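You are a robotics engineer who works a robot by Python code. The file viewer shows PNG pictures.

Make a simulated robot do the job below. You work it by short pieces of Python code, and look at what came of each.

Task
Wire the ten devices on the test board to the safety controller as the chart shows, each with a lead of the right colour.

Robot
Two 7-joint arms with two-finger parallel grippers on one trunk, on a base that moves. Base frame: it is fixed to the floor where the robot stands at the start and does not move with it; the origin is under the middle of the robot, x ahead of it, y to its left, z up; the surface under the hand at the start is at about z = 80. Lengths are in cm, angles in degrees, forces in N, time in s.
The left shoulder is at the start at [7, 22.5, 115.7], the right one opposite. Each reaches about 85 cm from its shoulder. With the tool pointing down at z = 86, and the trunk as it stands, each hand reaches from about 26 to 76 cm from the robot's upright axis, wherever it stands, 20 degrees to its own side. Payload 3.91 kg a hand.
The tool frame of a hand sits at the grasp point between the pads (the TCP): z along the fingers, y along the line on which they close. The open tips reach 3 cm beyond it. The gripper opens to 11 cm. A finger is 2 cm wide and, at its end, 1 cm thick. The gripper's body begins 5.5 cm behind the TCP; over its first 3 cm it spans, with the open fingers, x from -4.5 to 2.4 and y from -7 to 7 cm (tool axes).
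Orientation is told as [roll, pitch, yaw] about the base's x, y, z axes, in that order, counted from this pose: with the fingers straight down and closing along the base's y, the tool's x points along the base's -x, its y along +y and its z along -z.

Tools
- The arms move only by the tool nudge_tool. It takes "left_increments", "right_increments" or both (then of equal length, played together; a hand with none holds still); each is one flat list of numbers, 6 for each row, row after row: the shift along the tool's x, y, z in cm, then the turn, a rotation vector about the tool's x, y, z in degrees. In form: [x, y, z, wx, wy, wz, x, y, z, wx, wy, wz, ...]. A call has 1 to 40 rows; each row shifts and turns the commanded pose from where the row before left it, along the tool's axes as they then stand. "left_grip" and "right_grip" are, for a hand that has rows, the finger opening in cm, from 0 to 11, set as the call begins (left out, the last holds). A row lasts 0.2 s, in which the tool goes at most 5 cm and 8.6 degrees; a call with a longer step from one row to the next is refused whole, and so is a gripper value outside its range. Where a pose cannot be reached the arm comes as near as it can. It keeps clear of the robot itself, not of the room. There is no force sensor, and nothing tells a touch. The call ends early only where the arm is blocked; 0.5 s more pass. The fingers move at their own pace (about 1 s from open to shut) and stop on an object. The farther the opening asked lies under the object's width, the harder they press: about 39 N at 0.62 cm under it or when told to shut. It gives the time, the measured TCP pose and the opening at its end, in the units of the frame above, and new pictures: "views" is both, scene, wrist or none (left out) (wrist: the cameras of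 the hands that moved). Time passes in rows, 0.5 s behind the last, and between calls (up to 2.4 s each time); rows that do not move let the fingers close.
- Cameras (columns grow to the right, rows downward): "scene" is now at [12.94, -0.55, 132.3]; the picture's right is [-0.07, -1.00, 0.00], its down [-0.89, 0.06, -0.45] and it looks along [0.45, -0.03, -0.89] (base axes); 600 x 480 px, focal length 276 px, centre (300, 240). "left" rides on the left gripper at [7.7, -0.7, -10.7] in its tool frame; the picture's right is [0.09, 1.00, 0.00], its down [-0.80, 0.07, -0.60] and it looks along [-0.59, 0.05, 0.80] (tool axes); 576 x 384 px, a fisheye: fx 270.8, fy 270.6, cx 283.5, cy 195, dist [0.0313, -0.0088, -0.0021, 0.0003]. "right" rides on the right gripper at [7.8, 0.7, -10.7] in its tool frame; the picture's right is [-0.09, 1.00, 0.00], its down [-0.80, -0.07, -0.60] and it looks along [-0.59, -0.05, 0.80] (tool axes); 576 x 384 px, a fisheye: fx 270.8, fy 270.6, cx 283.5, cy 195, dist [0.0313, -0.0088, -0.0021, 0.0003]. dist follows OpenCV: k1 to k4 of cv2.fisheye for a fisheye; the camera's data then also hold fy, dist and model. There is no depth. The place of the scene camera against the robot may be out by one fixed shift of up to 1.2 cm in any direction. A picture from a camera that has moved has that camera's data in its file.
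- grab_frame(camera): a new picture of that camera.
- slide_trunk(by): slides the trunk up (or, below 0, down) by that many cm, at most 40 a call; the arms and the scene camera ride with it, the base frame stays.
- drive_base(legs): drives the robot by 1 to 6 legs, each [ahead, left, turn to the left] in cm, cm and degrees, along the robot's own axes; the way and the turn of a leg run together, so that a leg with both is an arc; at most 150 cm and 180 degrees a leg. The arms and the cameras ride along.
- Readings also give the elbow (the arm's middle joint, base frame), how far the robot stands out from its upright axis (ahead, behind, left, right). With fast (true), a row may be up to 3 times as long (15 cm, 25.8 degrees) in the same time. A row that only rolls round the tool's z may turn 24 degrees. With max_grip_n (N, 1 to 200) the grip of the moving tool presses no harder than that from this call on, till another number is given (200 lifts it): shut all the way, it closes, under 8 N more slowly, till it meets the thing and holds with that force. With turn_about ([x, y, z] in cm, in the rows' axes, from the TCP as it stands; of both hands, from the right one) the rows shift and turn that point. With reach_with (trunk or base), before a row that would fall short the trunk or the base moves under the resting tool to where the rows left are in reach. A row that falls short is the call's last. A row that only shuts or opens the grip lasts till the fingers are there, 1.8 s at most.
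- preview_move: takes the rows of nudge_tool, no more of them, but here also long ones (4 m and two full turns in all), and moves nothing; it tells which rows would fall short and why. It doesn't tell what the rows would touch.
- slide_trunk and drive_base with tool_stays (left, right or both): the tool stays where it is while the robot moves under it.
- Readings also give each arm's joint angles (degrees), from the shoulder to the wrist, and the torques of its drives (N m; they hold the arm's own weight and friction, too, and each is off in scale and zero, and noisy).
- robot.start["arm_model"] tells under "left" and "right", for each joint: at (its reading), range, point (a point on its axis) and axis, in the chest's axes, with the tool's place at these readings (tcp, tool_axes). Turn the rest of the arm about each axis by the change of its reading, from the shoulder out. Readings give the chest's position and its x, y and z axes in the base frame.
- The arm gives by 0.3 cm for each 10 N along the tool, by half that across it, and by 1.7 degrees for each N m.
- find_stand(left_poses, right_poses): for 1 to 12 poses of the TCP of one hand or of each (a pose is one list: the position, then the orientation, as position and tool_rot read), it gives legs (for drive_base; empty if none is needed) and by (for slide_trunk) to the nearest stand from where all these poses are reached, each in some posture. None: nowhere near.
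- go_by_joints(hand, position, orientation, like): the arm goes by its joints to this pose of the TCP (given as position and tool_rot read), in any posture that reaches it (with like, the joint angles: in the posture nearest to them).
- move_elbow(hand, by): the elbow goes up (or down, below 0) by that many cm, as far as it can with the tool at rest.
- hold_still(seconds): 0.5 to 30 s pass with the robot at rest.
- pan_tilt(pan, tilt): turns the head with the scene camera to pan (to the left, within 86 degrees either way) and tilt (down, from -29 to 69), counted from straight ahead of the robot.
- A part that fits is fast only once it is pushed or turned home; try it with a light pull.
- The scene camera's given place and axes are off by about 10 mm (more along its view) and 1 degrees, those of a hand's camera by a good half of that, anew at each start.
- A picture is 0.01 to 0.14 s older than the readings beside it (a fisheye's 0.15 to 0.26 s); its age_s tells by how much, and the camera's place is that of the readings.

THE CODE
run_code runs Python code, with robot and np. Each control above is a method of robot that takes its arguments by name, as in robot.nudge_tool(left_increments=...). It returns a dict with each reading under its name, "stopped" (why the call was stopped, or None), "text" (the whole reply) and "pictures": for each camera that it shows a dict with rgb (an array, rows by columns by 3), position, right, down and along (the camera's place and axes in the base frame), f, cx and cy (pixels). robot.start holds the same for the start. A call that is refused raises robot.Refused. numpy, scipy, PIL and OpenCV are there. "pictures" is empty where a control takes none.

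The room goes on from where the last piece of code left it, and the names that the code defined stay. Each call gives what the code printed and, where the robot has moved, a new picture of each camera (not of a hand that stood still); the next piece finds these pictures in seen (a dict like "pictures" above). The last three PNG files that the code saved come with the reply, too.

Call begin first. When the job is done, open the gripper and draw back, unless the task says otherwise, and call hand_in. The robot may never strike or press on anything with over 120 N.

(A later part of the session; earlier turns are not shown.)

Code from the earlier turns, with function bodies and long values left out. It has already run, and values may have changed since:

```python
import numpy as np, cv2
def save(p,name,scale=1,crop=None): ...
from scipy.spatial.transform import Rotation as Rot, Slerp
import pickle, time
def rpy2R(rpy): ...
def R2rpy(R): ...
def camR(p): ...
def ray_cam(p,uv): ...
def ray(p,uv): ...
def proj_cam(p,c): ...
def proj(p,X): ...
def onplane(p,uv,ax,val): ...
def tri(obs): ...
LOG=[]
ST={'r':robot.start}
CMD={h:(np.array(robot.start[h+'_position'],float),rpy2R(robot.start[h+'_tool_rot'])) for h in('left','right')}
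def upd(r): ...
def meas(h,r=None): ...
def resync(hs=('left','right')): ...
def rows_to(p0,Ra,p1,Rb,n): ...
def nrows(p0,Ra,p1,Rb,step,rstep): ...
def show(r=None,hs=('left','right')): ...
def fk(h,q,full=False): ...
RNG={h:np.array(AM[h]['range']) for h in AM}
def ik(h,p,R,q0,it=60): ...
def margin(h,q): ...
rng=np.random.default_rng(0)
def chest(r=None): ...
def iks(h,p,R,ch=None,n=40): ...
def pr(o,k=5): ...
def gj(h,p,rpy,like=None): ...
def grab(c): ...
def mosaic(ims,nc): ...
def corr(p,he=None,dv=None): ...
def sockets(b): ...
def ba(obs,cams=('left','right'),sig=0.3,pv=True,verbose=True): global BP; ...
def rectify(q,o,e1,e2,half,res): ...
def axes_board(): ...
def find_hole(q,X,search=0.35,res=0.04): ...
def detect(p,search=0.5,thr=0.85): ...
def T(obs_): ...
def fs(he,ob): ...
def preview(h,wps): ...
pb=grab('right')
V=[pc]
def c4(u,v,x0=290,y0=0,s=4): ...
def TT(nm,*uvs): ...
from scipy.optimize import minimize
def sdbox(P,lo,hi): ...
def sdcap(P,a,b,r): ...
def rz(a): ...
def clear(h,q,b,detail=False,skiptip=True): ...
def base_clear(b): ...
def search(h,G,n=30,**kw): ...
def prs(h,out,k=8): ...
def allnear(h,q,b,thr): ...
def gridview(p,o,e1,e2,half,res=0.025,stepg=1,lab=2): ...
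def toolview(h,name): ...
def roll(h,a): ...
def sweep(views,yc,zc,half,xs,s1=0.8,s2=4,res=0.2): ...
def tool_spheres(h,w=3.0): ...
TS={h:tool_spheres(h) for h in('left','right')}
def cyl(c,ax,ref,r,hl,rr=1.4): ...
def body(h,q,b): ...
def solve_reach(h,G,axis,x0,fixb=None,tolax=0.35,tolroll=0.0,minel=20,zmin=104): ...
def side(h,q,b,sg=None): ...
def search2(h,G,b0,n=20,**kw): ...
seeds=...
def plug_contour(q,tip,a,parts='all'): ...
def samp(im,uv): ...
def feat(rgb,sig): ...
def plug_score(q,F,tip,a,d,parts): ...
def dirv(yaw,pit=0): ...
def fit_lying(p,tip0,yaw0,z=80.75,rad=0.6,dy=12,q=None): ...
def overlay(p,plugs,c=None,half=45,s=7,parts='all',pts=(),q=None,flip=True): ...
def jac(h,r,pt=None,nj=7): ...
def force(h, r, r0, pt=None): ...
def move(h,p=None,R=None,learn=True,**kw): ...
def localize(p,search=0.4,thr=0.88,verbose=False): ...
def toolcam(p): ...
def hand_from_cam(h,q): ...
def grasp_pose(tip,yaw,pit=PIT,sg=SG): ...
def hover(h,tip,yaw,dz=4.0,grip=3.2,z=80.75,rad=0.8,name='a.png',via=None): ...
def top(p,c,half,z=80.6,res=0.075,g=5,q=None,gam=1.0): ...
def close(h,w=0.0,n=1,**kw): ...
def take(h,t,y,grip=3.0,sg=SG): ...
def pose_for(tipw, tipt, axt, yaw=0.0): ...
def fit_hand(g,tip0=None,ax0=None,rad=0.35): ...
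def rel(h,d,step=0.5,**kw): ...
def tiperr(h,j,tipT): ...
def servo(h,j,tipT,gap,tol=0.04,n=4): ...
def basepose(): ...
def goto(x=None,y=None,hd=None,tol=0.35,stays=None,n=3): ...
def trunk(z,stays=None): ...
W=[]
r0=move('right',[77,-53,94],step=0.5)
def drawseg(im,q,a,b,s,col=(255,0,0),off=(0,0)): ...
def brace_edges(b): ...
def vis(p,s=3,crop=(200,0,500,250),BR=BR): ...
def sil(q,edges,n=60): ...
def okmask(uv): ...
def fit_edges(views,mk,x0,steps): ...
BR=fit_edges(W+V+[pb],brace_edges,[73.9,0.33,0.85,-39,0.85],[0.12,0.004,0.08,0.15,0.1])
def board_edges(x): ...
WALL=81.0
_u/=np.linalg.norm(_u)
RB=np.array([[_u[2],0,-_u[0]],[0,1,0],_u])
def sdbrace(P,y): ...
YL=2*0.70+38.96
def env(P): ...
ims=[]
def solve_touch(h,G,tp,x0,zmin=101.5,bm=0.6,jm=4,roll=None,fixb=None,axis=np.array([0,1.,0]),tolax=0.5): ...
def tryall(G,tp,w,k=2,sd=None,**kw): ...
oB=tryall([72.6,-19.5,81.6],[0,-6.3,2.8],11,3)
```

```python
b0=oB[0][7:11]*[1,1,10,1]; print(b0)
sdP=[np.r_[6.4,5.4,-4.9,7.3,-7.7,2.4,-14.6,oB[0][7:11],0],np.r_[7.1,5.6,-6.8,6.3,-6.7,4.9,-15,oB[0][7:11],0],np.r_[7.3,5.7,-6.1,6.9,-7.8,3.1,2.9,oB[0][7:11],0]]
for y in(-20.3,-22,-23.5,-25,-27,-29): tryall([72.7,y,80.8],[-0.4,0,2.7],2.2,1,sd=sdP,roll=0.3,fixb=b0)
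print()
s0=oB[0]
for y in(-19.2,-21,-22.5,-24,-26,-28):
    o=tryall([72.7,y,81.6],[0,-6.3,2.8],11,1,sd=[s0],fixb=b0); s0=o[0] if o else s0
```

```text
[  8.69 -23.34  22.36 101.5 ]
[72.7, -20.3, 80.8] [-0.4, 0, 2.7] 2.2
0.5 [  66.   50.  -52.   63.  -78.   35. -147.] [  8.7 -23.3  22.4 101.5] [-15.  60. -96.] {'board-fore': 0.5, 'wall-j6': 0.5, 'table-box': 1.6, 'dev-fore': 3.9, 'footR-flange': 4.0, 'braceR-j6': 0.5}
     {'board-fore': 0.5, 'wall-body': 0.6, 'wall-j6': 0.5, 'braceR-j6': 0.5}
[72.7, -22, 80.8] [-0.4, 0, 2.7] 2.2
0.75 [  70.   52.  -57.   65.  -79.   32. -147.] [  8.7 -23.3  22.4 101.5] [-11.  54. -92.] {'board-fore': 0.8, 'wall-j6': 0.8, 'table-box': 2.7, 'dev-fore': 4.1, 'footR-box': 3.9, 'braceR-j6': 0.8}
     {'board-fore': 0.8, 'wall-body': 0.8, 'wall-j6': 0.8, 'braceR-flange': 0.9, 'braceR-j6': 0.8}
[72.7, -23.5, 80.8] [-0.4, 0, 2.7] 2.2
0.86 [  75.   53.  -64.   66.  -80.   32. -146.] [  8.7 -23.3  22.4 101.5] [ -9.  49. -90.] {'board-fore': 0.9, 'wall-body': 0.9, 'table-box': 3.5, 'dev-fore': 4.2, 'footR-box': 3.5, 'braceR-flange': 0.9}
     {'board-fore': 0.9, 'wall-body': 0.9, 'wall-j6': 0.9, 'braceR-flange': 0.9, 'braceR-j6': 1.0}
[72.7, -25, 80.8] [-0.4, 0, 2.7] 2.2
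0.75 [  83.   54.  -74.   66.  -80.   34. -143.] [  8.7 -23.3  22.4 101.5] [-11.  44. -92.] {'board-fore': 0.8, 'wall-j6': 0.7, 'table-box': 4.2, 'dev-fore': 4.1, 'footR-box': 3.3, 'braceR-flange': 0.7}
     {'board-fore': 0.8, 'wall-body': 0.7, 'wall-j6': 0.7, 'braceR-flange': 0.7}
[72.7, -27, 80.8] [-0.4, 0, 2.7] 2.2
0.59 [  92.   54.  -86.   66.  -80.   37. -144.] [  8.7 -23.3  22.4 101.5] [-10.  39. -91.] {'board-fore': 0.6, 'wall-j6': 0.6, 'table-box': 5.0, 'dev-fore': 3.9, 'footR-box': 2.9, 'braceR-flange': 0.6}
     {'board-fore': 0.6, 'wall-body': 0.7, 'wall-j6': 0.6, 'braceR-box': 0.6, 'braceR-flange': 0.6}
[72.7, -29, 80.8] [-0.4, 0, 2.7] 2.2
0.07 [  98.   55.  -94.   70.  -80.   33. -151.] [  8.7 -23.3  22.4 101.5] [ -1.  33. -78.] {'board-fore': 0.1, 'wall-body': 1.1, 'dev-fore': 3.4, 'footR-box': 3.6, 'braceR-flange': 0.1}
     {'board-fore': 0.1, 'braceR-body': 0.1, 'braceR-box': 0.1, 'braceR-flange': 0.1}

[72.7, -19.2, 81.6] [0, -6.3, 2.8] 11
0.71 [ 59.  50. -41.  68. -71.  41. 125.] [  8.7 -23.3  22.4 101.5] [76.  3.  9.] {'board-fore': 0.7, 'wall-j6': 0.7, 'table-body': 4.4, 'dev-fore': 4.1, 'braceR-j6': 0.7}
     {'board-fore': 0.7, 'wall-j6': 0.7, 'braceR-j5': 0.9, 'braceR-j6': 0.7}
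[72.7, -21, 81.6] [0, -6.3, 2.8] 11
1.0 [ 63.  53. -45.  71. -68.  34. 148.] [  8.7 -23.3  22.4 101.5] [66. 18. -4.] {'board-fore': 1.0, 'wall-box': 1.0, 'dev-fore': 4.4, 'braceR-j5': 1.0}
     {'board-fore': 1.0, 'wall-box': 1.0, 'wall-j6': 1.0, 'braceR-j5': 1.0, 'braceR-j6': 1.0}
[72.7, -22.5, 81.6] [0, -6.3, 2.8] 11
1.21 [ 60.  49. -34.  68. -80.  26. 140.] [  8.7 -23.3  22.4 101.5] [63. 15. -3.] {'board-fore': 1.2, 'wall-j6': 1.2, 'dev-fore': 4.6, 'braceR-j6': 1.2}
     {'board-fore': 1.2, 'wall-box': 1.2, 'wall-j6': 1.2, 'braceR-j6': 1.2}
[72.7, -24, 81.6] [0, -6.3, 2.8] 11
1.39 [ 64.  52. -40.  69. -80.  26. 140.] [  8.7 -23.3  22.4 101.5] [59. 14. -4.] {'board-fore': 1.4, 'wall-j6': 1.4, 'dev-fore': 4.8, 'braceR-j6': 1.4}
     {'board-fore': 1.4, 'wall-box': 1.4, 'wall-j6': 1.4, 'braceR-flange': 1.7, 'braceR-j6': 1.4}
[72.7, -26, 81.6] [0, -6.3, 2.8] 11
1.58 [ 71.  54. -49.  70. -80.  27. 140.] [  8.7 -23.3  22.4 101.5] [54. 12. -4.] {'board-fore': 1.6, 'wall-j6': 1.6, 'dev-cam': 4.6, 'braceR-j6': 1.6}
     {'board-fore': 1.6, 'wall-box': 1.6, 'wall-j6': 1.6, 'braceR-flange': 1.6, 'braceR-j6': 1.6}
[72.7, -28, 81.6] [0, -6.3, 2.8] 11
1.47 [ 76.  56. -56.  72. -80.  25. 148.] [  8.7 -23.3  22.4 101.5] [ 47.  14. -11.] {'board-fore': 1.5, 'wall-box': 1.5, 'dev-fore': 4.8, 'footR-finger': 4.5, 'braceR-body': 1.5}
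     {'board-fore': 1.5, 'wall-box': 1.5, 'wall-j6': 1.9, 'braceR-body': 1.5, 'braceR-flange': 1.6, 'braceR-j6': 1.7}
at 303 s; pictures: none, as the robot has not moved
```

```python
def Dall(h,q,b):
    P_,rad,names,p,R=body(h,q,b); E=env(P_); tips=np.array([n in('tip','finger') for n in names]); E['table']=np.where(tips,9,E['table'])
    return np.min([E[k] for k in E],0)-rad,(P_[tips,2]-rad[tips]-80.05),p,R
def stepout(h,q0,b,tp,dirn,dist,cmax=2.5,tr=5.,jm=4):
    lo,hi=RNG[h].T; _,_,p0,R0_=Dall(h,q0,b); X0=p0+R0_@tp
    def cons(x):
        D,tz,p,R=Dall(h,x[:7]*10,b); X=p+R@tp
        return np.r_[D-x[7],tz,(X-X0)@dirn-dist,(2.2*dist)**2-((X-X0)**2).sum()]
    bn=[(max(l+jm,v-tr)/10,min(u-jm,v+tr)/10) for l,u,v in zip(lo,hi,q0)]+[(-5,cmax)]
    s=minimize(lambda x:-x[7]+0.25*((x[:7]-q0/10)**2).sum()+0.002*((x[:7]*10-(lo+hi)/2)**2/100).sum(),np.r_[q0/10,0],constraints=[dict(type='ineq',fun=cons)],bounds=bn,method='SLSQP',options=dict(maxiter=60))
    return s.x[:7]*10
def plan_out(h,qg,b,tp,sg,zup=108,verbose=True):
    path=[qg]; q=qg
    for i in range(60):
        _,_,p,R=Dall(h,q,b); X=p+R@tp
        if X[2]<zup and abs(X[1]-0.7)<42: d=np.array([0,-0.25*sg,1.]); dist=0.8 if X[2]<84 else 1.6
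        elif abs(X[1]-0.7)<53: d=np.array([0,-sg,0.]); dist=2.5
        else: break
        q=stepout(h,q,b,tp,d/np.linalg.norm(d),dist); path.append(q)
    if verbose:
        for i,q in enumerate(path):
            D,tz,p,R=Dall(h,q,b); mid=min(Dall(h,q+(path[min(i+1,len(path)-1)]-q)*t,b)[0].min() for t in(0.33,0.66))
            print(i,'%.2f %.2f'%(D.min(),mid),q.round(),(p+R@tp).round(1),R2rpy(R).round())
    return path
TPP=np.array([-0.4,0,2.7])
oG=tryall([72.75,-20.25,80.8],TPP,2.2,1,sd=sdP,roll=0.2); bY=oG[0][7:11]*[1,1,10,1]; qY=oG[0][:7]*10
TS['right']=tool_spheres('right',2.2); t0=time.time(); pathY=plan_out('right',qY,bY,TPP,1); print(time.time()-t0)
```

```text
[72.75, -20.25, 80.8] [-0.4  0.   2.7] 2.2
0.5 [  63.   53.  -49.   65.  -78.   34. -147.] [  8.2 -23.5  25.  101.5] [-15.  60. -96.] {'board-fore': 0.5, 'wall-j6': 0.5, 'table-box': 1.6, 'dev-fore': 3.9, 'footR-flange': 4.0, 'braceR-j6': 0.5}
     {'board-fore': 0.5, 'wall-body': 0.5, 'wall-j6': 0.5, 'braceR-j6': 0.5}
0 0.50 0.60 [  63.   53.  -49.   65.  -78.   34. -147.] [ 72.8 -20.3  80.8] [-15.  60. -96.]
1 0.84 0.91 [  65.   55.  -49.   67.  -80.   33. -147.] [ 72.6 -21.1  82.3] [-11.  57. -92.]
2 1.09 1.19 [  67.   56.  -50.   69.  -80.   34. -146.] [ 72.5 -21.5  84. ] [ -9.  57. -90.]
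3 1.47 1.55 [  69.   58.  -48.   71.  -80.   36. -143.] [ 72.1 -21.6  87.5] [ -9.  60. -90.]
4 1.77 1.85 [  70.   59.  -46.   73.  -80.   38. -140.] [ 71.8 -21.5  91. ] [ -9.  63. -90.]
5 2.07 2.15 [  72.   60.  -45.   74.  -80.   40. -138.] [ 71.5 -21.5  94.5] [ -9.  66. -90.]
6 2.39 2.42 [  74.   60.  -43.   74.  -80.   42. -135.] [ 71.3 -21.7  98.1] [ -9.  69. -90.]
7 2.50 2.50 [  74.   61.  -42.   75.  -80.   42. -134.] [ 71.3 -21.8  99.7] [ -6.  70. -88.]
8 2.50 2.50 [  75.   61.  -41.   75.  -79.   42. -133.] [ 71.4 -21.8 101.3] [ -3.  71. -86.]
9 2.50 2.50 [  76.   61.  -40.   75.  -78.   42. -132.] [ 71.6 -21.8 103. ] [  0.  73. -83.]
10 2.50 2.50 [  77.   61.  -39.   75.  -77.   42. -131.] [ 71.8 -22.  104.6] [  4.  74. -81.]
11 2.50 2.50 [  77.   61.  -38.   76.  -77.   42. -130.] [ 72.  -22.1 106.2] [  8.  75. -77.]
12 2.50 2.50 [  78.   61.  -37.   76.  -76.   42. -129.] [ 72.2 -22.4 107.8] [ 13.  76. -74.]
13 2.50 2.48 [  78.   62.  -36.   75.  -75.   42. -128.] [ 72.4 -22.7 109.4] [ 18.  77. -69.]
14 2.50 2.48 [  81.   63.  -33.   75.  -74.   42. -127.] [ 73.1 -25.2 113.9] [ 41.  79. -50.]
15 2.50 2.48 [  81.   66.  -32.   74.  -73.   42. -125.] [ 73.5 -27.7 115.5] [ 47.  80. -47.]
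16 2.50 2.48 [  82.   68.  -30.   74.  -73.   41. -124.] [ 74.1 -30.2 117. ] [ 54.  80. -43.]
17 2.50 2.48 [  82.   70.  -29.   73.  -73.   41. -123.] [ 74.6 -32.7 118.4] [ 62.  81. -39.]
18 2.50 2.48 [  83.   72.  -28.   72.  -72.   41. -122.] [ 75.1 -35.2 119.6] [ 70.  82. -34.]
19 2.50 2.49 [  83.   74.  -27.   71.  -72.   40. -121.] [ 75.7 -37.7 120.6] [ 78.  83. -29.]
20 2.50 2.57 [  83.   76.  -27.   70.  -71.   40. -121.] [ 76.3 -40.2 121.4] [ 89.  84. -22.]
21 2.50 2.48 [  83.   78.  -26.   69.  -70.   39. -120.] [ 76.6 -42.7 122.5] [103.  84. -11.]
22 2.50 2.48 [  84.   80.  -25.   68.  -70.   39. -119.] [ 76.6 -45.2 123.6] [119.  84.   2.]
23 2.50 2.49 [  84.   82.  -24.   67.  -69.   38. -118.] [ 76.7 -47.7 124.7] [133.  83.  14.]
24 2.50 2.49 [  84.   83.  -23.   66.  -68.   37. -117.] [ 76.7 -50.2 125.5] [147.  83.  24.]
25 2.50 2.50 [  84.   85.  -23.   65.  -67.   37. -116.] [ 76.8 -52.7 126.3] [158.  82.  32.]
0.9835989475250244
at 303 s; pictures: none, as the robot has not moved
```

```python
move('right',[55,-60,110],[0,-40,20])
goto(-32,-23.5,None,tol=1,n=1); goto(hd=25,n=1)
c,C=chest(); print(c); show()
pL=c+C@np.array([47,38,2.]); print(pL); pr(iks('left',pL,[0,-70,25]),4)
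```

```text
base [-31.78 -23.53  19.4 ]
base [-31.72 -23.56  24.9 ]
[-31.51 -23.56 132.41]
left [-5.64, 22.0, 110.07] [0.1, -19.9, 15.1] w 2.05 q [100.4, 81.6, -95.0, 128.0, -77.1, -7.5, 126.0]
right [27.08, -54.36, 110.14] [0.0, -39.9, 25.5] w 0.41 q [81.8, 117.8, -89.2, 116.7, -42.5, 1.3, 89.2]
[ -4.83  30.67 134.37]
  m10 [-26.  73.  67. 134. -67. -18. 113.] [-49.  25. 126.]
  m10 [-29.  73.  70. 134. -66. -18. 113.] [-50.  25. 126.]
  m10 [-36.  74.  75. 134. -64. -17. 114.] [-50.  25. 127.]
  m10 [-37.  74.  75. 134. -64. -17. 114.] [-50.  25. 127.]
at 309 s; pictures: scene, right, left
```

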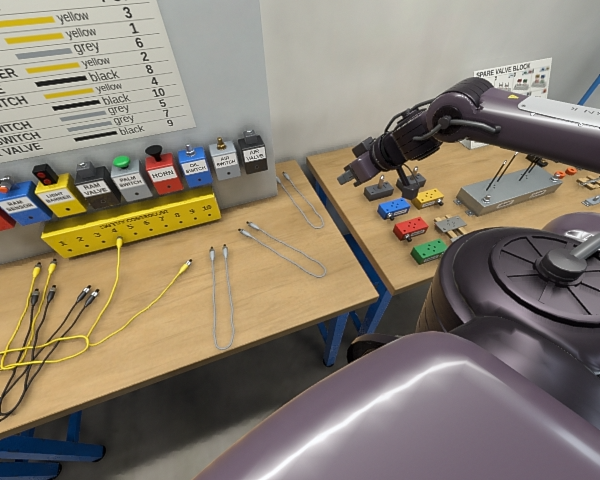

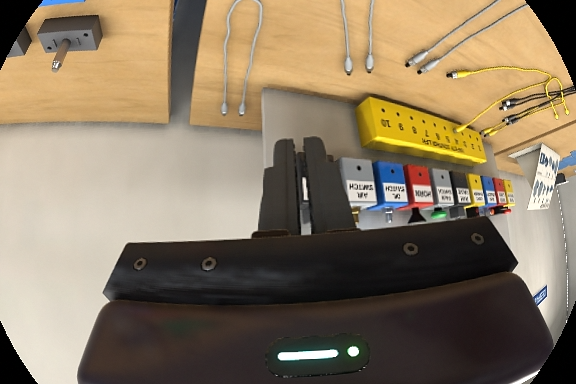

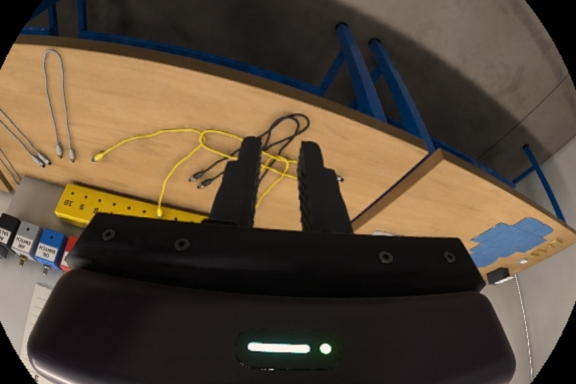

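```python
def wpose(h,q):
    c,C=chest(); p,R=fk(h,q); return C@p+c,C@R
def gjq(h,q):
    p,R=wpose(h,q); return gj(h,p,R2rpy(R),q)
for q in([50,60,-20,100,-10,-20,60],[60,60,-40,100,-20,-20,90]):
    p,R,pts,_=fk('left',q,True); print(q,(pts[3:]@rz(25).T+[8.2,-23.5,101.5]).round().tolist(),(rz(25)@p+[8.2,-23.5,101.5]).round())
QPARK=[60,60,-40,100,-20,-20,90]
gjq('left',QPARK); print(wpose('right',pathY[-1])[0])
move('right',[28,-54,135],[0,-60,25]); r=gjq('right',pathY[-1]); show(); print(pathY[-1],r['time_s'])
upd(robot.pan_tilt(pan=-30,tilt=30));
```

```text
[50, 60, -20, 100, -10, -20, 60] [[6.0, 29.0, 93.0], [29.0, 31.0, 109.0], [36.0, 31.0, 112.0], [41.0, 33.0, 114.0]] [ 53.  37. 119.]
[60, 60, -40, 100, -20, -20, 90] [[7.0, 29.0, 95.0], [33.0, 28.0, 107.0], [41.0, 27.0, 107.0], [46.0, 28.0, 108.0]] [ 59.  30. 108.]
[ 35.21 -55.22 156.84]
left [20.01, 29.65, 138.73] [-98.2, -78.5, 107.4] w 2.05 q [65.3, 63.6, -47.2, 101.6, -17.8, -19.6, 93.8]
right [35.29, -55.26, 157.04] [159.7, 82.4, 33.7] w 0.41 q [88.1, 86.2, -27.3, 65.5, -66.1, 38.0, -114.3]
[  84.17   84.91  -22.51   64.66  -67.31   36.81 -115.84] 318.4
at 320 s; pictures: scene, right, left
```

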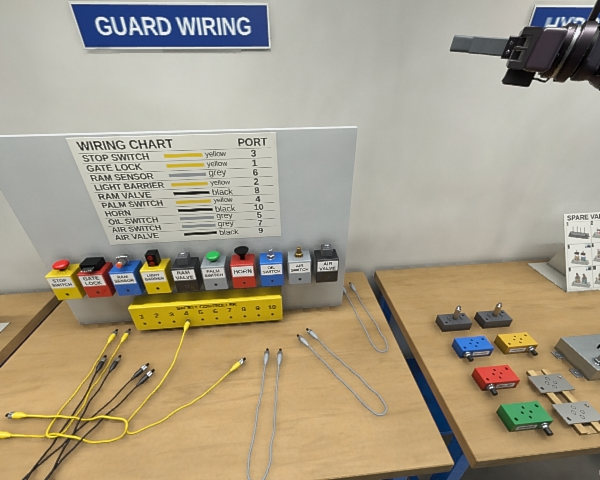

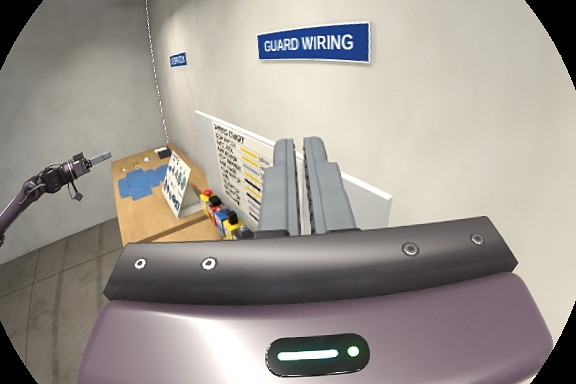

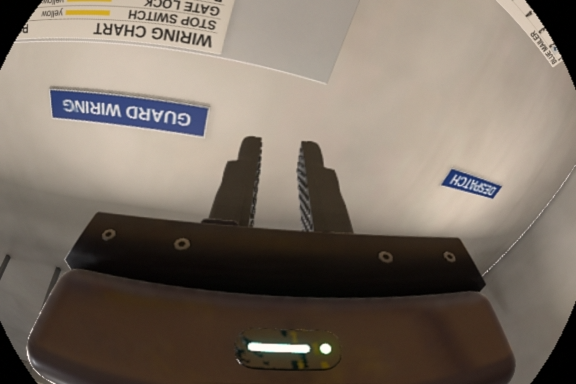

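```python
for q in([20,75,-20,110,-10,-20,60],[30,90,-30,100,-10,-20,60],[30,85,-30,115,-10,-40,60]):
    p,R,pts,_=fk('left',q,True); print(q,(pts[3:]@rz(25).T+[8.2,-23.5,101.5]).round().tolist(),(rz(25)@p+[8.2,-23.5,101.5]).round())
QPARK=[30,90,-30,100,-10,-20,60]; gjq('left',QPARK)
def actual(h,r=None,virt=None):
    # spheres of the arm, aligned to the measured tool pose; virt: base pose to transplant the robot to
    r=r or ST['r']; q=r[h+'_joint angles']; P_,rad,names,p,R=body(h,q,[0,0,0,0]); pm,Rm=meas(h,r)
    P_=(P_-p)@R@Rm.T+pm
    if virt is not None:
        b=np.r_[r['robot x, y, heading'],r['chest position'][2]]; M=rz(virt[2]-b[2]); P_=(P_-b[[0,1,3]])@M.T+np.array(virt)[[0,1,3]]
    E=env(P_); out={}
    for k in E:
        D=E[k]-rad
        for j in np.where(D<3)[0]:
            if k=='table' and names[j] in('tip','finger'): continue
            key=k+'-'+names[j]; out[key]=round(min(out.get(key,9),float(D[j])),2)
    return dict(sorted(out.items(),key=lambda kv:kv[1])[:4])
for i in [22,18,14,12,9,6,4,3,2,1,0]:
    t0=ST['r']['time_s']; r=gjq('right',pathY[i]); qa=np.array(r['right_joint angles'])
    print(i,'dt %.1f'%(r['time_s']-t0),qa-pathY[i],'elb',fk('right',qa,True)[2][3]-fk('right',pathY[i],True)[2][3],actual('right',virt=bY))
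for k in range(4):
    r=close('right',2.2,n=3); print(r['right_joint angles'],actual('right',virt=bY))
```

```text
[20, 75, -20, 110, -10, -20, 60] [[-3.0, 28.0, 94.0], [25.0, 30.0, 97.0], [33.0, 30.0, 96.0], [38.0, 31.0, 95.0]] [51. 35. 93.]
[30, 90, -30, 100, -10, -20, 60] [[-6.0, 28.0, 102.0], [21.0, 37.0, 102.0], [28.0, 39.0, 100.0], [32.0, 42.0, 99.0]] [43. 50. 97.]
[30, 85, -30, 115, -10, -40, 60] [[-5.0, 28.0, 99.0], [24.0, 29.0, 100.0], [31.0, 28.0, 99.0], [35.0, 32.0, 98.0]] [46. 40. 96.]
22 dt 1.7 [-3.3   0.59  3.11  1.34  0.82 -0.01  1.23] elb [-0.33 -0.08 -0.25] {'wall-tip': 2.35, 'wall-finger': 2.8}
18 dt 1.1 [-0.52  0.48  0.59  0.81  0.34 -0.03  0.66] elb [-0.25 -0.09 -0.05] {'wall-body': 2.49}
14 dt 1.1 [ 2.95  2.88 -6.03  1.98  4.52  3.37  3.01] elb [-1.18 -0.62  0.75] {'wall-body': 2.37, 'braceR-body': 2.58}
12 dt 1.0 [ 2.87  3.07 -6.36  2.36  5.28  3.66  3.42] elb [-1.19 -0.72  0.83] {'wall-body': 2.44}
9 dt 1.6 [ 3.53  3.34 -7.04  2.7   5.6   3.68  3.66] elb [-1.25 -0.8   1.05] {'wall-body': 2.31, 'board-fore': 2.71, 'wall-j6': 2.9}
6 dt 1.0 [  5.7    4.17 -10.66   3.39   7.7    5.21   4.54] elb [-1.47 -0.99  1.61] {'board-fore': 2.3, 'wall-body': 2.32, 'wall-j6': 2.38, 'braceR-flange': 2.44}
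4 dt 1.0 [ 1.35  2.57 -3.77  3.02  4.    2.27  2.73] elb [-0.94 -0.68  0.62] {'braceR-flange': 1.69, 'wall-body': 1.74, 'wall-j6': 1.78, 'braceR-j6': 1.87}
3 dt 0.9 [ 2.01  2.36 -4.84  2.51  4.    2.85  2.63] elb [-0.77 -0.64  0.76] {'braceR-j6': 1.31, 'board-fore': 1.32, 'braceR-flange': 1.36, 'wall-body': 1.53}
2 dt 1.0 [ 2.75  2.69 -6.14  2.89  4.5   3.38  3.22] elb [-0.78 -0.75  1.02] {'wall-j6': 0.87, 'wall-body': 0.9, 'braceR-j6': 1.16, 'braceR-flange': 1.26}
1 dt 0.9 [ 3.87  2.97 -8.29  2.96  5.4   4.58  3.24] elb [-0.71 -0.84  1.36] {'wall-j6': 0.64, 'wall-body': 0.73, 'braceR-j6': 0.88, 'board-fore': 0.93}
0 dt 1.0 [ 3.32  3.02 -7.98  3.26  5.8   4.44  3.93] elb [-0.7  -0.89  1.28] {'wall-j6': 0.33, 'wall-body': 0.46, 'braceR-j6': 0.52, 'board-fore': 0.64}
[66.5, 56.1, -56.8, 67.9, -72.2, 38.8, -143.1] {'wall-j6': 0.33, 'wall-body': 0.44, 'braceR-j6': 0.53, 'board-fore': 0.62}
[66.5, 56.1, -56.8, 67.9, -72.2, 38.8, -143.1] {'wall-j6': 0.33, 'wall-body': 0.44, 'braceR-j6': 0.53, 'board-fore': 0.62}
[66.5, 56.1, -56.8, 67.9, -72.2, 38.8, -143.1] {'wall-j6': 0.33, 'wall-body': 0.44, 'braceR-j6': 0.53, 'board-fore': 0.62}
[66.5, 56.1, -56.8, 67.9, -72.2, 38.8, -143.1] {'wall-j6': 0.33, 'wall-body': 0.44, 'braceR-j6': 0.53, 'board-fore': 0.62}
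at 337 s; pictures: scene, right, left
```

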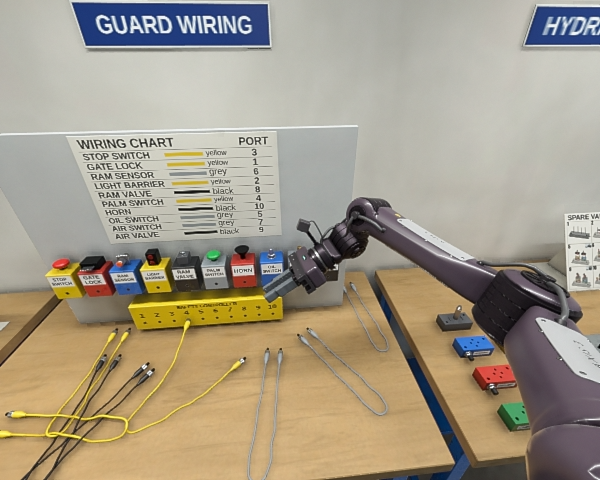

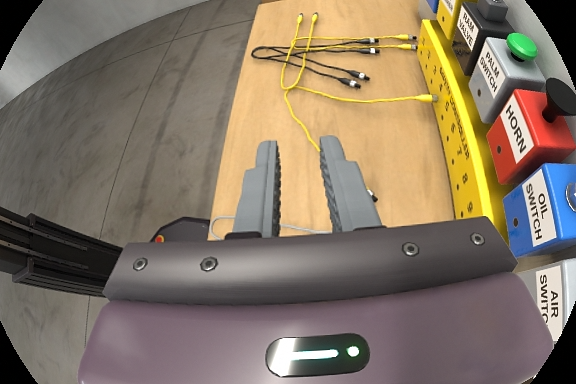

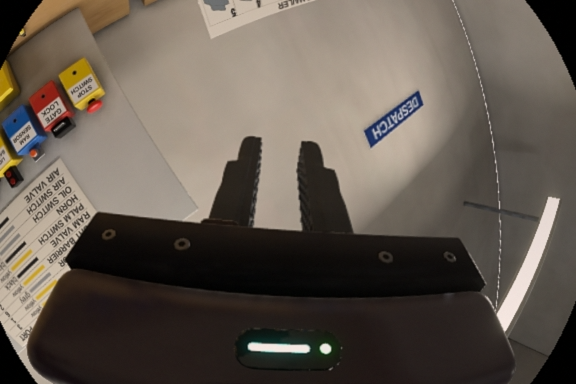

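```python
def planpose(h,q,b):
    p,R=fk(h,q); return rz(b[2])@(p+[0.4,0,0])+[b[0],b[1],b[3]],rz(b[2])@R
PY=[planpose('right',q,bY) for q in pathY]
def tovirt(pose,virt):
    b=np.r_[basepose(),ST['r']['chest position'][2]]; M=rz(b[2]-virt[2]); return M@(pose[0]-np.array(virt)[[0,1,3]])+b[[0,1,3]],M@pose[1]
def interp(A,B,t): return A[0]+(B[0]-A[0])*t,A[1]@Rot.from_rotvec(t*Rot.from_matrix(A[1].T@B[1]).as_rotvec()).as_matrix()
def at(Pth,s): i=min(int(s),len(Pth)-2); return interp(Pth[i],Pth[i+1],s-i)
SEQ=[25,22,19,16,14,12,10,8,6,5,4,3.5,3,2.5,2,1.6,1.3,1,0.75,0.5,0.25,0]
VP=[tovirt(p,bY) for p in PY]
for s in [2,4,6,10,14,19,25]: move('right',*at(VP,s),step=2)
BASE={}
for s in SEQ:
    r=move('right',*at(VP,s),step=1.5); BASE[s]=r; print(s,r['right_joint angles'],r['right_joint torques'],list(actual('right',virt=bY).items())[:3])
```

```text
25 [76.1, 92.0, -24.8, 70.6, -53.8, 44.1, -106.2] [6.12, 3.92, 6.42, 1.72, 2.0, 0.19, -0.11] [('wall-tip', 2.52)]
22 [79.8, 84.6, -26.9, 72.3, -61.5, 43.1, -113.3] [8.39, 3.74, 6.38, 1.85, 2.03, 0.42, -0.04] [('wall-tip', 2.32), ('wall-finger', 2.76)]
19 [80.8, 78.8, -30.5, 75.4, -64.1, 44.3, -116.9] [10.87, 2.08, 6.31, 1.14, 1.83, 0.43, -0.07] [('wall-body', 2.51)]
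16 [81.6, 72.5, -34.7, 78.0, -66.0, 44.9, -119.9] [12.33, 2.01, 7.02, 1.25, 1.89, 0.41, -0.02] [('wall-body', 2.45), ('braceR-body', 2.96)]
14 [81.7, 67.5, -38.4, 78.3, -66.7, 45.4, -122.7] [14.06, 2.25, 6.92, 0.95, 1.79, 0.5, -0.07] [('braceR-body', 2.38), ('wall-body', 2.43)]
12 [79.2, 65.5, -42.7, 79.7, -68.5, 45.7, -124.4] [14.51, 1.89, 7.09, 0.62, 1.54, 0.44, -0.11] [('wall-body', 2.68)]
10 [78.6, 65.1, -45.5, 79.2, -70.2, 46.4, -127.0] [14.64, 2.98, 7.91, 1.33, 1.62, 0.65, -0.04] [('wall-body', 2.48), ('board-fore', 2.83)]
8 [77.6, 64.9, -48.1, 79.0, -71.5, 46.3, -128.7] [14.88, 2.23, 7.35, 0.68, 1.42, 0.52, -0.11] [('braceR-flange', 2.44), ('board-fore', 2.52), ('wall-body', 2.64)]
6 [79.0, 65.3, -54.1, 78.8, -70.3, 47.8, -129.7] [15.01, 2.53, 8.22, 1.02, 1.47, 0.57, -0.11] [('board-fore', 2.28), ('braceR-flange', 2.3), ('wall-body', 2.33)]
5 [77.8, 64.6, -56.8, 78.1, -70.4, 46.4, -132.3] [15.47, 2.92, 8.34, 1.16, 1.3, 0.66, -0.06] [('braceR-flange', 1.79), ('board-fore', 1.96), ('braceR-j6', 2.22)]
4 [76.7, 63.7, -59.6, 76.9, -70.4, 44.5, -135.0] [16.14, 2.12, 7.95, 0.8, 1.29, 0.63, -0.08] [('wall-j6', 1.56), ('wall-body', 1.62), ('braceR-flange', 1.76)]
3.5 [76.4, 63.3, -60.9, 76.7, -70.4, 43.2, -136.1] [16.07, 3.14, 8.45, 1.38, 1.23, 0.67, -0.02] [('board-fore', 1.43), ('braceR-flange', 1.43), ('braceR-j6', 1.43)]
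3 [75.9, 62.6, -62.4, 75.5, -70.4, 42.4, -137.6] [15.67, 2.45, 8.13, 1.1, 1.15, 0.68, -0.05] [('wall-j6', 1.26), ('wall-body', 1.29), ('braceR-flange', 1.48)]
2.5 [74.9, 62.0, -63.4, 74.9, -69.7, 41.7, -138.4] [15.99, 3.24, 8.59, 1.29, 1.16, 0.64, -0.06] [('braceR-j6', 0.99), ('braceR-j5', 1.06), ('braceR-flange', 1.13)]
2 [74.7, 61.2, -64.8, 73.6, -69.8, 40.9, -139.6] [16.57, 2.44, 7.95, 1.06, 1.0, 0.75, -0.11] [('wall-j6', 0.9), ('wall-body', 0.94), ('braceR-j6', 1.06)]
1.6 [74.2, 60.6, -65.1, 73.0, -69.5, 41.0, -139.7] [16.08, 3.35, 8.41, 1.46, 1.12, 0.71, -0.02] [('braceR-j5', 0.83), ('wall-j6', 0.84), ('braceR-j6', 0.88)]
1.3 [73.7, 60.3, -65.3, 72.8, -68.9, 40.9, -139.9] [16.51, 3.63, 8.51, 1.35, 1.09, 0.69, 0.0] [('braceR-j5', 0.66), ('braceR-j6', 0.74), ('wall-j6', 0.79)]
1 [73.0, 60.1, -65.2, 72.5, -68.3, 40.7, -139.4] [16.21, 3.77, 8.48, 1.37, 1.11, 0.65, -0.02] [('braceR-j5', 0.59), ('wall-j6', 0.69), ('braceR-j6', 0.71)]
0.75 [72.4, 59.9, -65.2, 72.1, -67.8, 41.3, -139.4] [16.94, 3.12, 8.11, 1.33, 0.96, 0.77, -0.08] [('braceR-j5', 0.35), ('braceR-j6', 0.46), ('wall-j6', 0.72)]
0.5 [71.8, 59.3, -65.3, 71.4, -67.3, 41.8, -139.6] [16.11, 3.14, 8.38, 1.66, 1.14, 0.72, -0.04] [('braceR-j5', 0.36), ('wall-j6', 0.47), ('braceR-j6', 0.53)]
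0.25 [70.7, 59.4, -64.8, 71.6, -66.1, 41.9, -139.2] [16.73, 3.06, 8.1, 1.25, 1.11, 0.81, -0.11] [('braceR-j5', 0.09), ('braceR-j6', 0.23), ('wall-j6', 0.67)]
0 [70.4, 58.6, -65.1, 70.3, -65.8, 42.6, -139.7] [16.77, 3.84, 8.28, 1.62, 1.11, 0.68, -0.03] [('braceR-j5', 0.16), ('wall-j6', 0.29), ('braceR-j6', 0.37)]
at 371 s; pictures: scene
```

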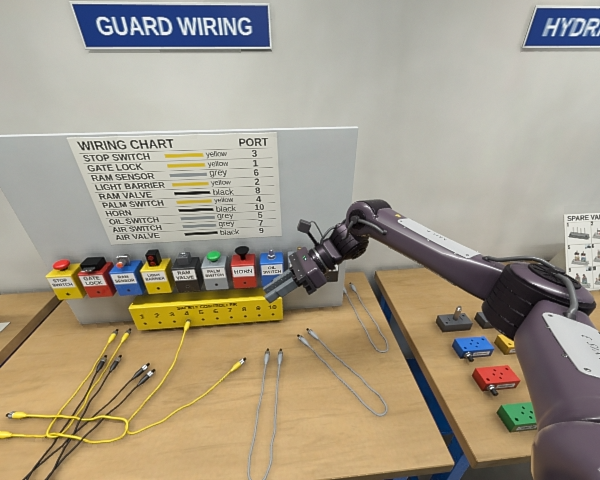

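```python
r=upd(robot.move_elbow(hand='right',by=-2.5)); print(r['right_joint angles'],np.array(r['right_position'])-CMD['right'][0],actual('right',virt=bY))
r=rel('right',[0,0,0.2]); print(r['right_joint angles'],actual('right',virt=bY))
for s in [2,4,6,10,14,19,25]: move('right',*at(VP,s),step=2)
for db in([0,0,0,0],[0,0,0,2],[-0.7,0,0,0],[0,0.7,0,0],[-0.7,0.5,0,1.5]):
    o=tryall([72.75,-20.25,80.8],TPP,2.2,1,sd=[oG[0]],roll=0.2,fixb=bY+db,jm=8)
print(base_clear(bY))
```

```text
[64.4, 55.5, -53.4, 67.2, -74.1, 37.3, -144.8] [-0.11 -0.06  0.02] {'braceR-j6': 0.24, 'wall-j6': 0.53, 'wall-body': 0.6, 'board-fore': 0.64}
[64.6, 55.6, -53.3, 67.5, -74.1, 37.3, -144.5] {'braceR-j6': 0.34, 'wall-j6': 0.53, 'wall-body': 0.61, 'board-fore': 0.62}
[72.75, -20.25, 80.8] [-0.4  0.   2.7] 2.2
0.5 [  64.   54.  -52.   66.  -76.   36. -146.] [  8.2 -23.5  25.  101.5] [-15.  59. -96.] {'board-fore': 0.5, 'wall-j6': 0.5, 'table-box': 1.7, 'dev-fore': 3.9, 'footR-flange': 4.1, 'braceR-j6': 0.5}
     {'board-fore': 0.5, 'wall-body': 0.5, 'wall-j6': 0.5, 'braceR-j6': 0.5}
[72.75, -20.25, 80.8] [-0.4  0.   2.7] 2.2
0.48 [  61.   53.  -50.   64.  -76.   36. -149.] [  8.2 -23.5  25.  103.5] [-15.  60. -96.] {'board-fore': 0.5, 'wall-j6': 0.5, 'table-box': 1.5, 'dev-fore': 3.9, 'footR-flange': 3.8, 'braceR-j6': 0.5}
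     {'board-fore': 0.5, 'wall-body': 0.5, 'wall-j6': 0.5, 'braceR-j6': 0.5}
[72.75, -20.25, 80.8] [-0.4  0.   2.7] 2.2
0.37 [  66.   53.  -55.   62.  -75.   40. -148.] [  7.5 -23.5  25.  101.5] [-16.  62. -96.] {'board-fore': 0.4, 'wall-j6': 0.4, 'table-box': 1.2, 'dev-fore': 3.8, 'footR-flange': 3.4, 'braceR-j6': 0.4}
     {'board-fore': 0.4, 'wall-body': 0.5, 'wall-j6': 0.4, 'braceR-j6': 0.4}
[72.75, -20.25, 80.8] [-0.4  0.   2.7] 2.2
0.42 [  64.   55.  -52.   65.  -76.   38. -147.] [  8.2 -22.8  25.  101.5] [-15.  61. -96.] {'board-fore': 0.4, 'wall-j6': 0.4, 'table-box': 1.4, 'dev-fore': 3.8, 'footR-flange': 3.7, 'braceR-j6': 0.4}
     {'board-fore': 0.4, 'wall-body': 0.5, 'wall-j6': 0.4, 'braceR-j6': 0.4}
[72.75, -20.25, 80.8] [-0.4  0.   2.7] 2.2
0.27 [  65.   54.  -59.   62.  -71.   44. -149.] [  7.5 -23.   25.  103. ] [-16.  64. -96.] {'board-fore': 0.3, 'wall-j6': 0.3, 'table-box': 0.9, 'dev-fore': 3.7, 'footR-flange': 2.9, 'braceR-j6': 0.3}
     {'board-fore': 0.3, 'wall-body': 0.4, 'wall-j6': 0.3, 'braceR-flange': 0.6, 'braceR-j6': 0.3}
[ 8.71  0.6  19.59 11.48  0.6  47.97 17.73 64.49  6.49 50.48]
at 383 s; pictures: scene, right
```

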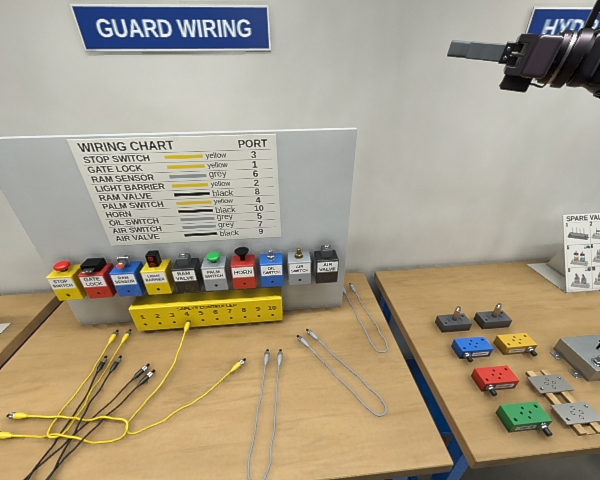

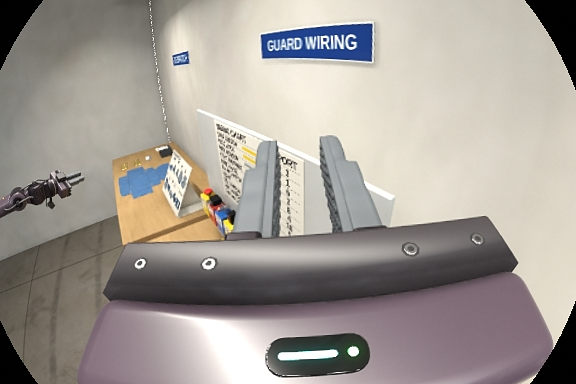

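```python
move('right',CMD['right'][0]+[-7,-5,-5]); move('left',CMD['left'][0]+[-4,2,7]); show()
goto(0,-22.8,25,n=1); goto(6,-23,25,n=1); print(base_clear(np.r_[basepose(),0]).min())
goto(7.6,-23.2,25,n=1,tol=0.15); print(base_clear(np.r_[basepose(),0])); show()
```

```text
left [-0.03, 51.76, 134.82] [73.3, -55.1, -40.8] w 2.05 q [44.0, 97.7, -35.6, 99.4, -19.1, -13.0, 65.7]
right [28.14, -60.12, 151.56] [156.7, 82.1, 30.7] w 2.21 q [95.7, 114.2, -60.3, 86.4, -28.0, 56.4, -90.0]
base [  0.18 -22.59  25.  ]
base [  6.17 -22.99  25.1 ]
1.7043727410522855
base [  7.52 -23.28  25.1 ]
[ 9.42  1.28 20.29 12.14  1.   47.86 18.06 64.36  7.06 50.48]
left [39.27, 52.19, 134.77] [73.1, -55.1, -40.5] w 2.05 q [44.0, 97.4, -35.4, 99.2, -19.1, -13.0, 65.5]
right [67.83, -59.69, 151.39] [157.0, 82.2, 31.1] w 2.21 q [95.7, 114.0, -60.4, 86.4, -27.9, 56.3, -90.1]
at 392 s; pictures: scene, right, left
```

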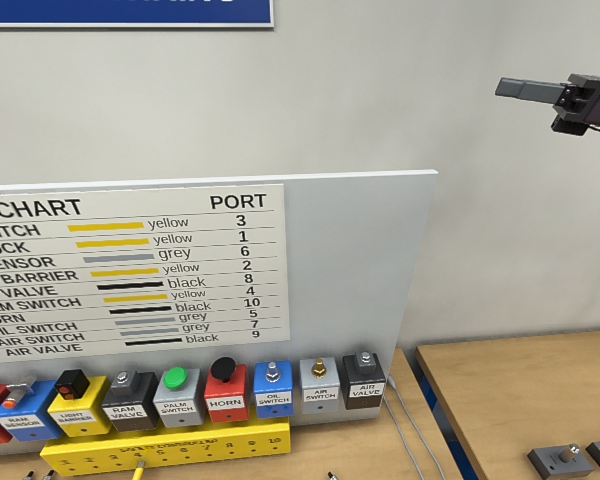

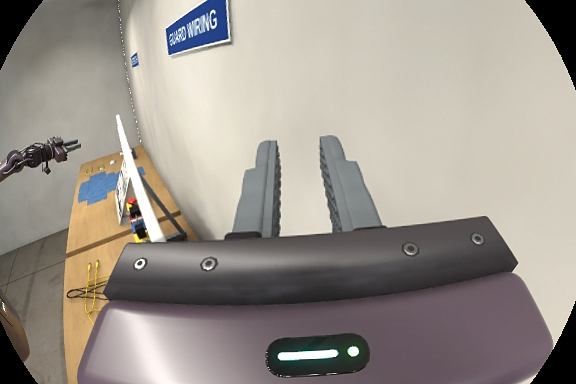

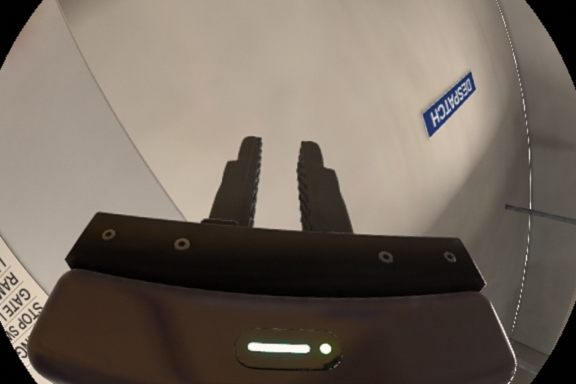

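```python
goto(8.15,-23.45,25,n=1,tol=0.15); print(base_clear(np.r_[basepose(),0])[[1,4]])
upd(robot.pan_tilt(pan=-35,tilt=30))
for z in(115,108,104): trunk(z); print(ST['r']['chest position'],ST['r']['chest axes'][2],ST['r']['left_position'],ST['r']['left_elbow'],ST['r']['right_elbow'],actual('right'))
def curb():
    c,C=chest(); hd=np.degrees(np.arctan2(C[1,0],C[0,0])); return np.array([basepose()[0],basepose()[1],hd,c[2]])
bY=curb(); print(bY)
oG=tryall([72.75,-20.25,80.8],TPP,2.2,1,sd=[oG[0]],roll=0.15,fixb=bY,jm=9); qY=oG[0][:7]*10
TS['right']=tool_spheres('right',2.2); pathY=plan_out('right',qY,bY,TPP,1); PY=[planpose('right',q,bY) for q in pathY]
```

```text
base [  7.96 -23.41  25.2 ]
[0.82 0.74]
[8.21, -23.37, 115.22] [0.0018, 0.0005, 1.0] [39.81, 51.98, 117.73] [-8.18, 26.95, 118.24] [26.15, -71.25, 115.23] {}
[8.19, -23.52, 108.02] [0.0019, 0.0005, 1.0] [39.7, 51.94, 110.46] [-8.15, 26.6, 110.83] [26.34, -70.98, 107.75] {}
[8.16, -23.34, 103.69] [0.0018, 0.0005, 1.0] [39.69, 51.93, 106.39] [-8.43, 26.67, 106.61] [25.92, -70.88, 103.46] {}
[  7.97 -23.41  25.03 103.69]
[72.75, -20.25, 80.8] [-0.4  0.   2.7] 2.2
0.42 [  63.   54.  -54.   63.  -73.   39. -149.] [  8.  -23.4  25.  103.7] [-15.  61. -96.] {'board-fore': 0.4, 'wall-j6': 0.4, 'table-box': 1.3, 'dev-fore': 3.8, 'footR-flange': 3.6, 'braceR-j6': 0.4}
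     {'board-fore': 0.4, 'wall-body': 0.5, 'wall-j6': 0.4, 'braceR-j6': 0.4}
0 0.42 0.52 [  63.   54.  -54.   63.  -73.   39. -149.] [ 72.8 -20.3  80.8] [-15.  61. -96.]
1 0.79 0.87 [  65.   56.  -54.   66.  -75.   36. -148.] [ 72.7 -21.2  82.3] [-10.  58. -91.]
2 1.06 1.13 [  66.   57.  -53.   68.  -77.   36. -147.] [ 72.5 -21.7  84. ] [ -9.  58. -90.]
3 1.27 1.35 [  68.   58.  -53.   69.  -78.   36. -146.] [ 72.3 -21.9  85.7] [ -9.  58. -90.]
4 1.58 1.67 [  69.   59.  -50.   71.  -79.   37. -143.] [ 72.  -22.   89.2] [ -9.  60. -90.]
5 1.91 2.00 [  71.   60.  -48.   72.  -80.   39. -141.] [ 71.7 -22.1  92.7] [ -9.  62. -90.]
6 2.24 2.31 [  73.   61.  -47.   74.  -80.   41. -138.] [ 71.4 -22.2  96.2] [ -9.  65. -90.]
7 2.50 2.50 [  74.   62.  -45.   74.  -80.   42. -137.] [ 71.3 -22.4  99. ] [ -6.  67. -87.]
8 2.50 2.50 [  75.   62.  -44.   75.  -79.   42. -136.] [ 71.4 -22.3 100.7] [ -3.  68. -85.]
9 2.50 2.50 [  76.   62.  -43.   75.  -79.   42. -135.] [ 71.6 -22.3 102.3] [  0.  70. -83.]
10 2.50 2.50 [  76.   62.  -42.   75.  -78.   42. -134.] [ 71.8 -22.3 104. ] [  3.  71. -81.]
11 2.50 2.50 [  77.   62.  -41.   76.  -77.   42. -133.] [ 71.9 -22.4 105.6] [  7.  72. -78.]
12 2.50 2.50 [  78.   62.  -39.   76.  -76.   42. -131.] [ 72.1 -22.5 107.2] [ 11.  73. -75.]
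13 2.50 2.48 [  78.   62.  -38.   76.  -76.   41. -130.] [ 72.3 -22.7 108.8] [ 16.  74. -71.]
14 2.50 2.48 [  80.   64.  -36.   75.  -75.   42. -129.] [ 73.  -25.2 113.1] [ 31.  76. -59.]
15 2.50 2.48 [  81.   67.  -35.   75.  -75.   41. -128.] [ 73.5 -27.7 114.6] [ 35.  77. -59.]
16 2.50 2.48 [  82.   69.  -33.   74.  -75.   41. -127.] [ 74.  -30.2 116. ] [ 38.  78. -59.]
17 2.50 2.48 [  82.   72.  -32.   74.  -74.   41. -126.] [ 74.6 -32.7 117.3] [ 42.  78. -59.]
18 2.50 2.48 [  82.   74.  -31.   73.  -74.   41. -125.] [ 75.2 -35.2 118.5] [ 45.  79. -58.]
19 2.50 2.48 [  82.   76.  -30.   72.  -73.   40. -124.] [ 75.7 -37.7 119.4] [ 49.  81. -59.]
20 2.50 2.54 [  83.   78.  -30.   71.  -73.   39. -123.] [ 76.3 -40.2 120.3] [ 52.  82. -59.]
21 2.50 2.48 [  83.   80.  -29.   70.  -72.   39. -122.] [ 76.6 -42.7 121.4] [ 59.  83. -55.]
22 2.50 2.48 [  83.   82.  -28.   69.  -72.   39. -121.] [ 76.6 -45.2 122.6] [ 69.  84. -48.]
23 2.50 2.49 [  83.   84.  -27.   68.  -71.   38. -120.] [ 76.7 -47.7 123.6] [ 82.  85. -38.]
24 2.50 2.49 [  84.   85.  -26.   67.  -70.   38. -119.] [ 76.7 -50.2 124.5] [ 99.  85. -24.]
25 2.50 2.50 [  84.   87.  -26.   66.  -70.   37. -118.] [ 76.8 -52.7 125.2] [119.  86.  -8.]
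at 400 s; pictures: scene, right, left
```

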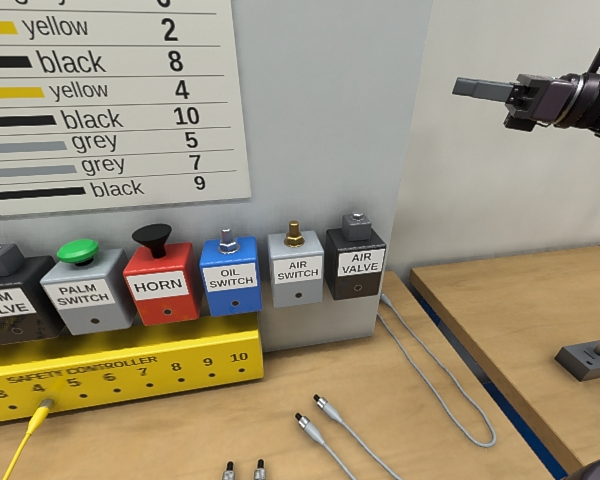

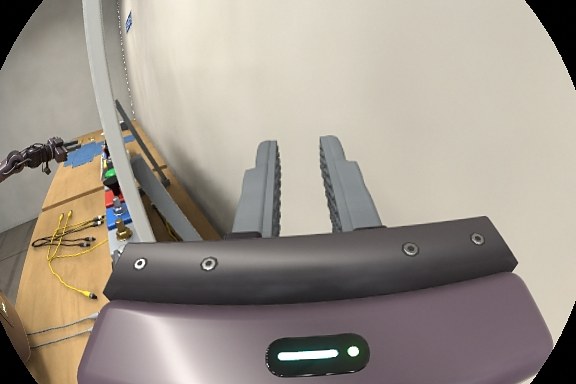

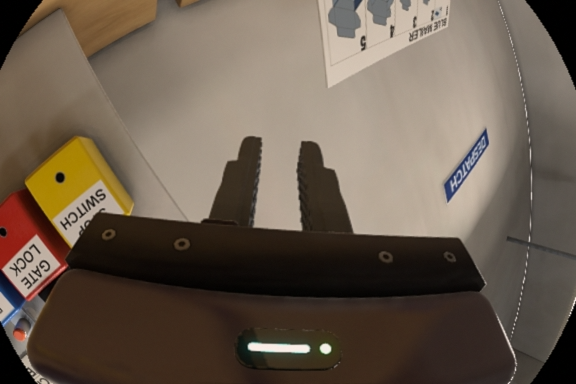

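```python
HIST=[]
def upd(r):
    ST['r']=r; HIST.append({k:v for k,v in r.items() if k not in('pictures','text')}); return r
def gfeat(h,q):
    p,Rt,pts,axs=fk(h,q,True); g=np.array([0,0,1.]); 
    V=[pts[3]-pts[1],axs[3]*5,pts[4]-pts[3],axs[4]*5,pts[5]-pts[4],p-pts[5],Rt[:,0]*5,Rt[:,1]*5]; start=[0,0,3,3,4,5,6,6]
    return [np.r_[[axs[j]@np.cross(v,g)/100 for v,s0 in zip(V,start) if s0>=j or (s0==0 and j<=2)],1.] for j in range(7)]
GM={}
def fitgrav(h,states):
    F=[gfeat(h,s[h+'_joint angles']) for s in states]; Tq=np.array([s[h+'_joint torques'] for s in states]); GM[h]=[]
    for j in range(7):
        A=np.array([f[j] for f in F]); c=np.linalg.solve(A.T@A+1e-5*np.eye(A.shape[1]),A.T@Tq[:,j]); GM[h].append(c)
    print(h,np.array([tres(h,s) for s in states]).std(0))
def tres(h,r):
    return np.array(r[h+'_joint torques'])-np.array([f@c for f,c in zip(gfeat(h,r[h+'_joint angles']),GM[h])])
free=[p['st'] for p in LOG if p['id']<66]+[w['st'] for w in W]+list(BASE.values())
fitgrav('right',free); fitgrav('left',free)
def mon(h,r=None,tag=''):
    r=r or ST['r']; print(tag,np.round(r[h+'_joint angles']).astype(int),'res',tres(h,r).round(1),list(actual(h,r).items())[:3])
move('right',PY[25][0]+[-3,0,0],PY[25][1],step=2); mon('right')
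for s in [25,23,21,19,17,15,14,12,10,8,6]:
    r=move('right',*at(PY,s),step=1.5); mon('right',tag=s)
    if np.abs(tres('right',r)[:4]).max()>3: break
g=grab('right'); save(np.ascontiguousarray(g['rgb']),'a.png',2)
```

```text
right [0.39 0.38 0.2  0.24 0.07 0.06 0.03]
left [0.4  0.33 0.11 0.22 0.05 0.04 0.03]
 [ 75 105 -37  82 -37  50 -93] res [ 0.4  0.6 -0.1  0.3  0.2 -0.1  0. ] []
25 [ 59 101 -22  75 -39  50 -97] res [ 0.2  0.5 -0.2  0.3  0.1 -0.1  0. ] [('wall-tip', 2.35)]
23 [ 48  99 -12  78 -39  51 -98] res [ 0.4  0.2 -0.3 -0.1 -0.1  0.   0. ] [('wall-tip', 2.4), ('wall-finger', 2.97)]
21 [ 31 100  -2  81 -31  54 -95] res [ 0.4 -0.2 -0.1 -0.1  0.  -0.  -0. ] [('wall-tip', 2.57), ('wall-finger', 2.9), ('wall-body', 2.93)]
19 [ 16 102   6  84 -21  57 -90] res [-0.3 -0.2  0.2  0.4  0.1 -0.1  0.1] [('wall-body', 2.45)]
17 [  1 105  14  86 -10  59 -85] res [-0.1 -0.1  0.2 -0.1  0.1 -0.   0. ] [('wall-body', 2.44)]
15 [-13 108  22  87  -1  59 -82] res [-0.6 -0.7  0.2 -0.4  0.1  0.   0. ] [('wall-body', 2.49), ('braceR-body', 2.66)]
14 [-19 110  25  88   3  59 -80] res [ 0.3 -0.8 -0.3  0.4 -0.1 -0.1 -0.1] [('braceR-body', 2.39), ('wall-body', 2.63)]
12 [-28 114  26  88   7  60 -80] res [-0.6 -0.1  0.4 -0.2 -0.   0.   0. ] [('board-fore', 2.24), ('board-j5', 2.34), ('wall-body', 2.53)]
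10 [-31 115  25  88   8  60 -80] res [ 0.4 -0.2 -0.1 -0.1 -0.  -0.  -0. ] [('board-fore', 1.93), ('board-j5', 2.5), ('wall-body', 2.5)]
8 [-33 117  23  88   8  61 -82] res [ 0.4 -0.6 -0.1  0.1 -0.  -0.1 -0. ] [('board-fore', 1.74), ('wall-body', 2.52), ('braceR-j5', 2.67)]
6 [-38 119  22  87   9  61 -83] res [ 0.3  0.  -0.2 -0.  -0.  -0.   0. ] [('board-fore', 1.47), ('braceR-j5', 1.88), ('wall-body', 2.12)]
at 415 s; pictures: scene, right, a.png
```

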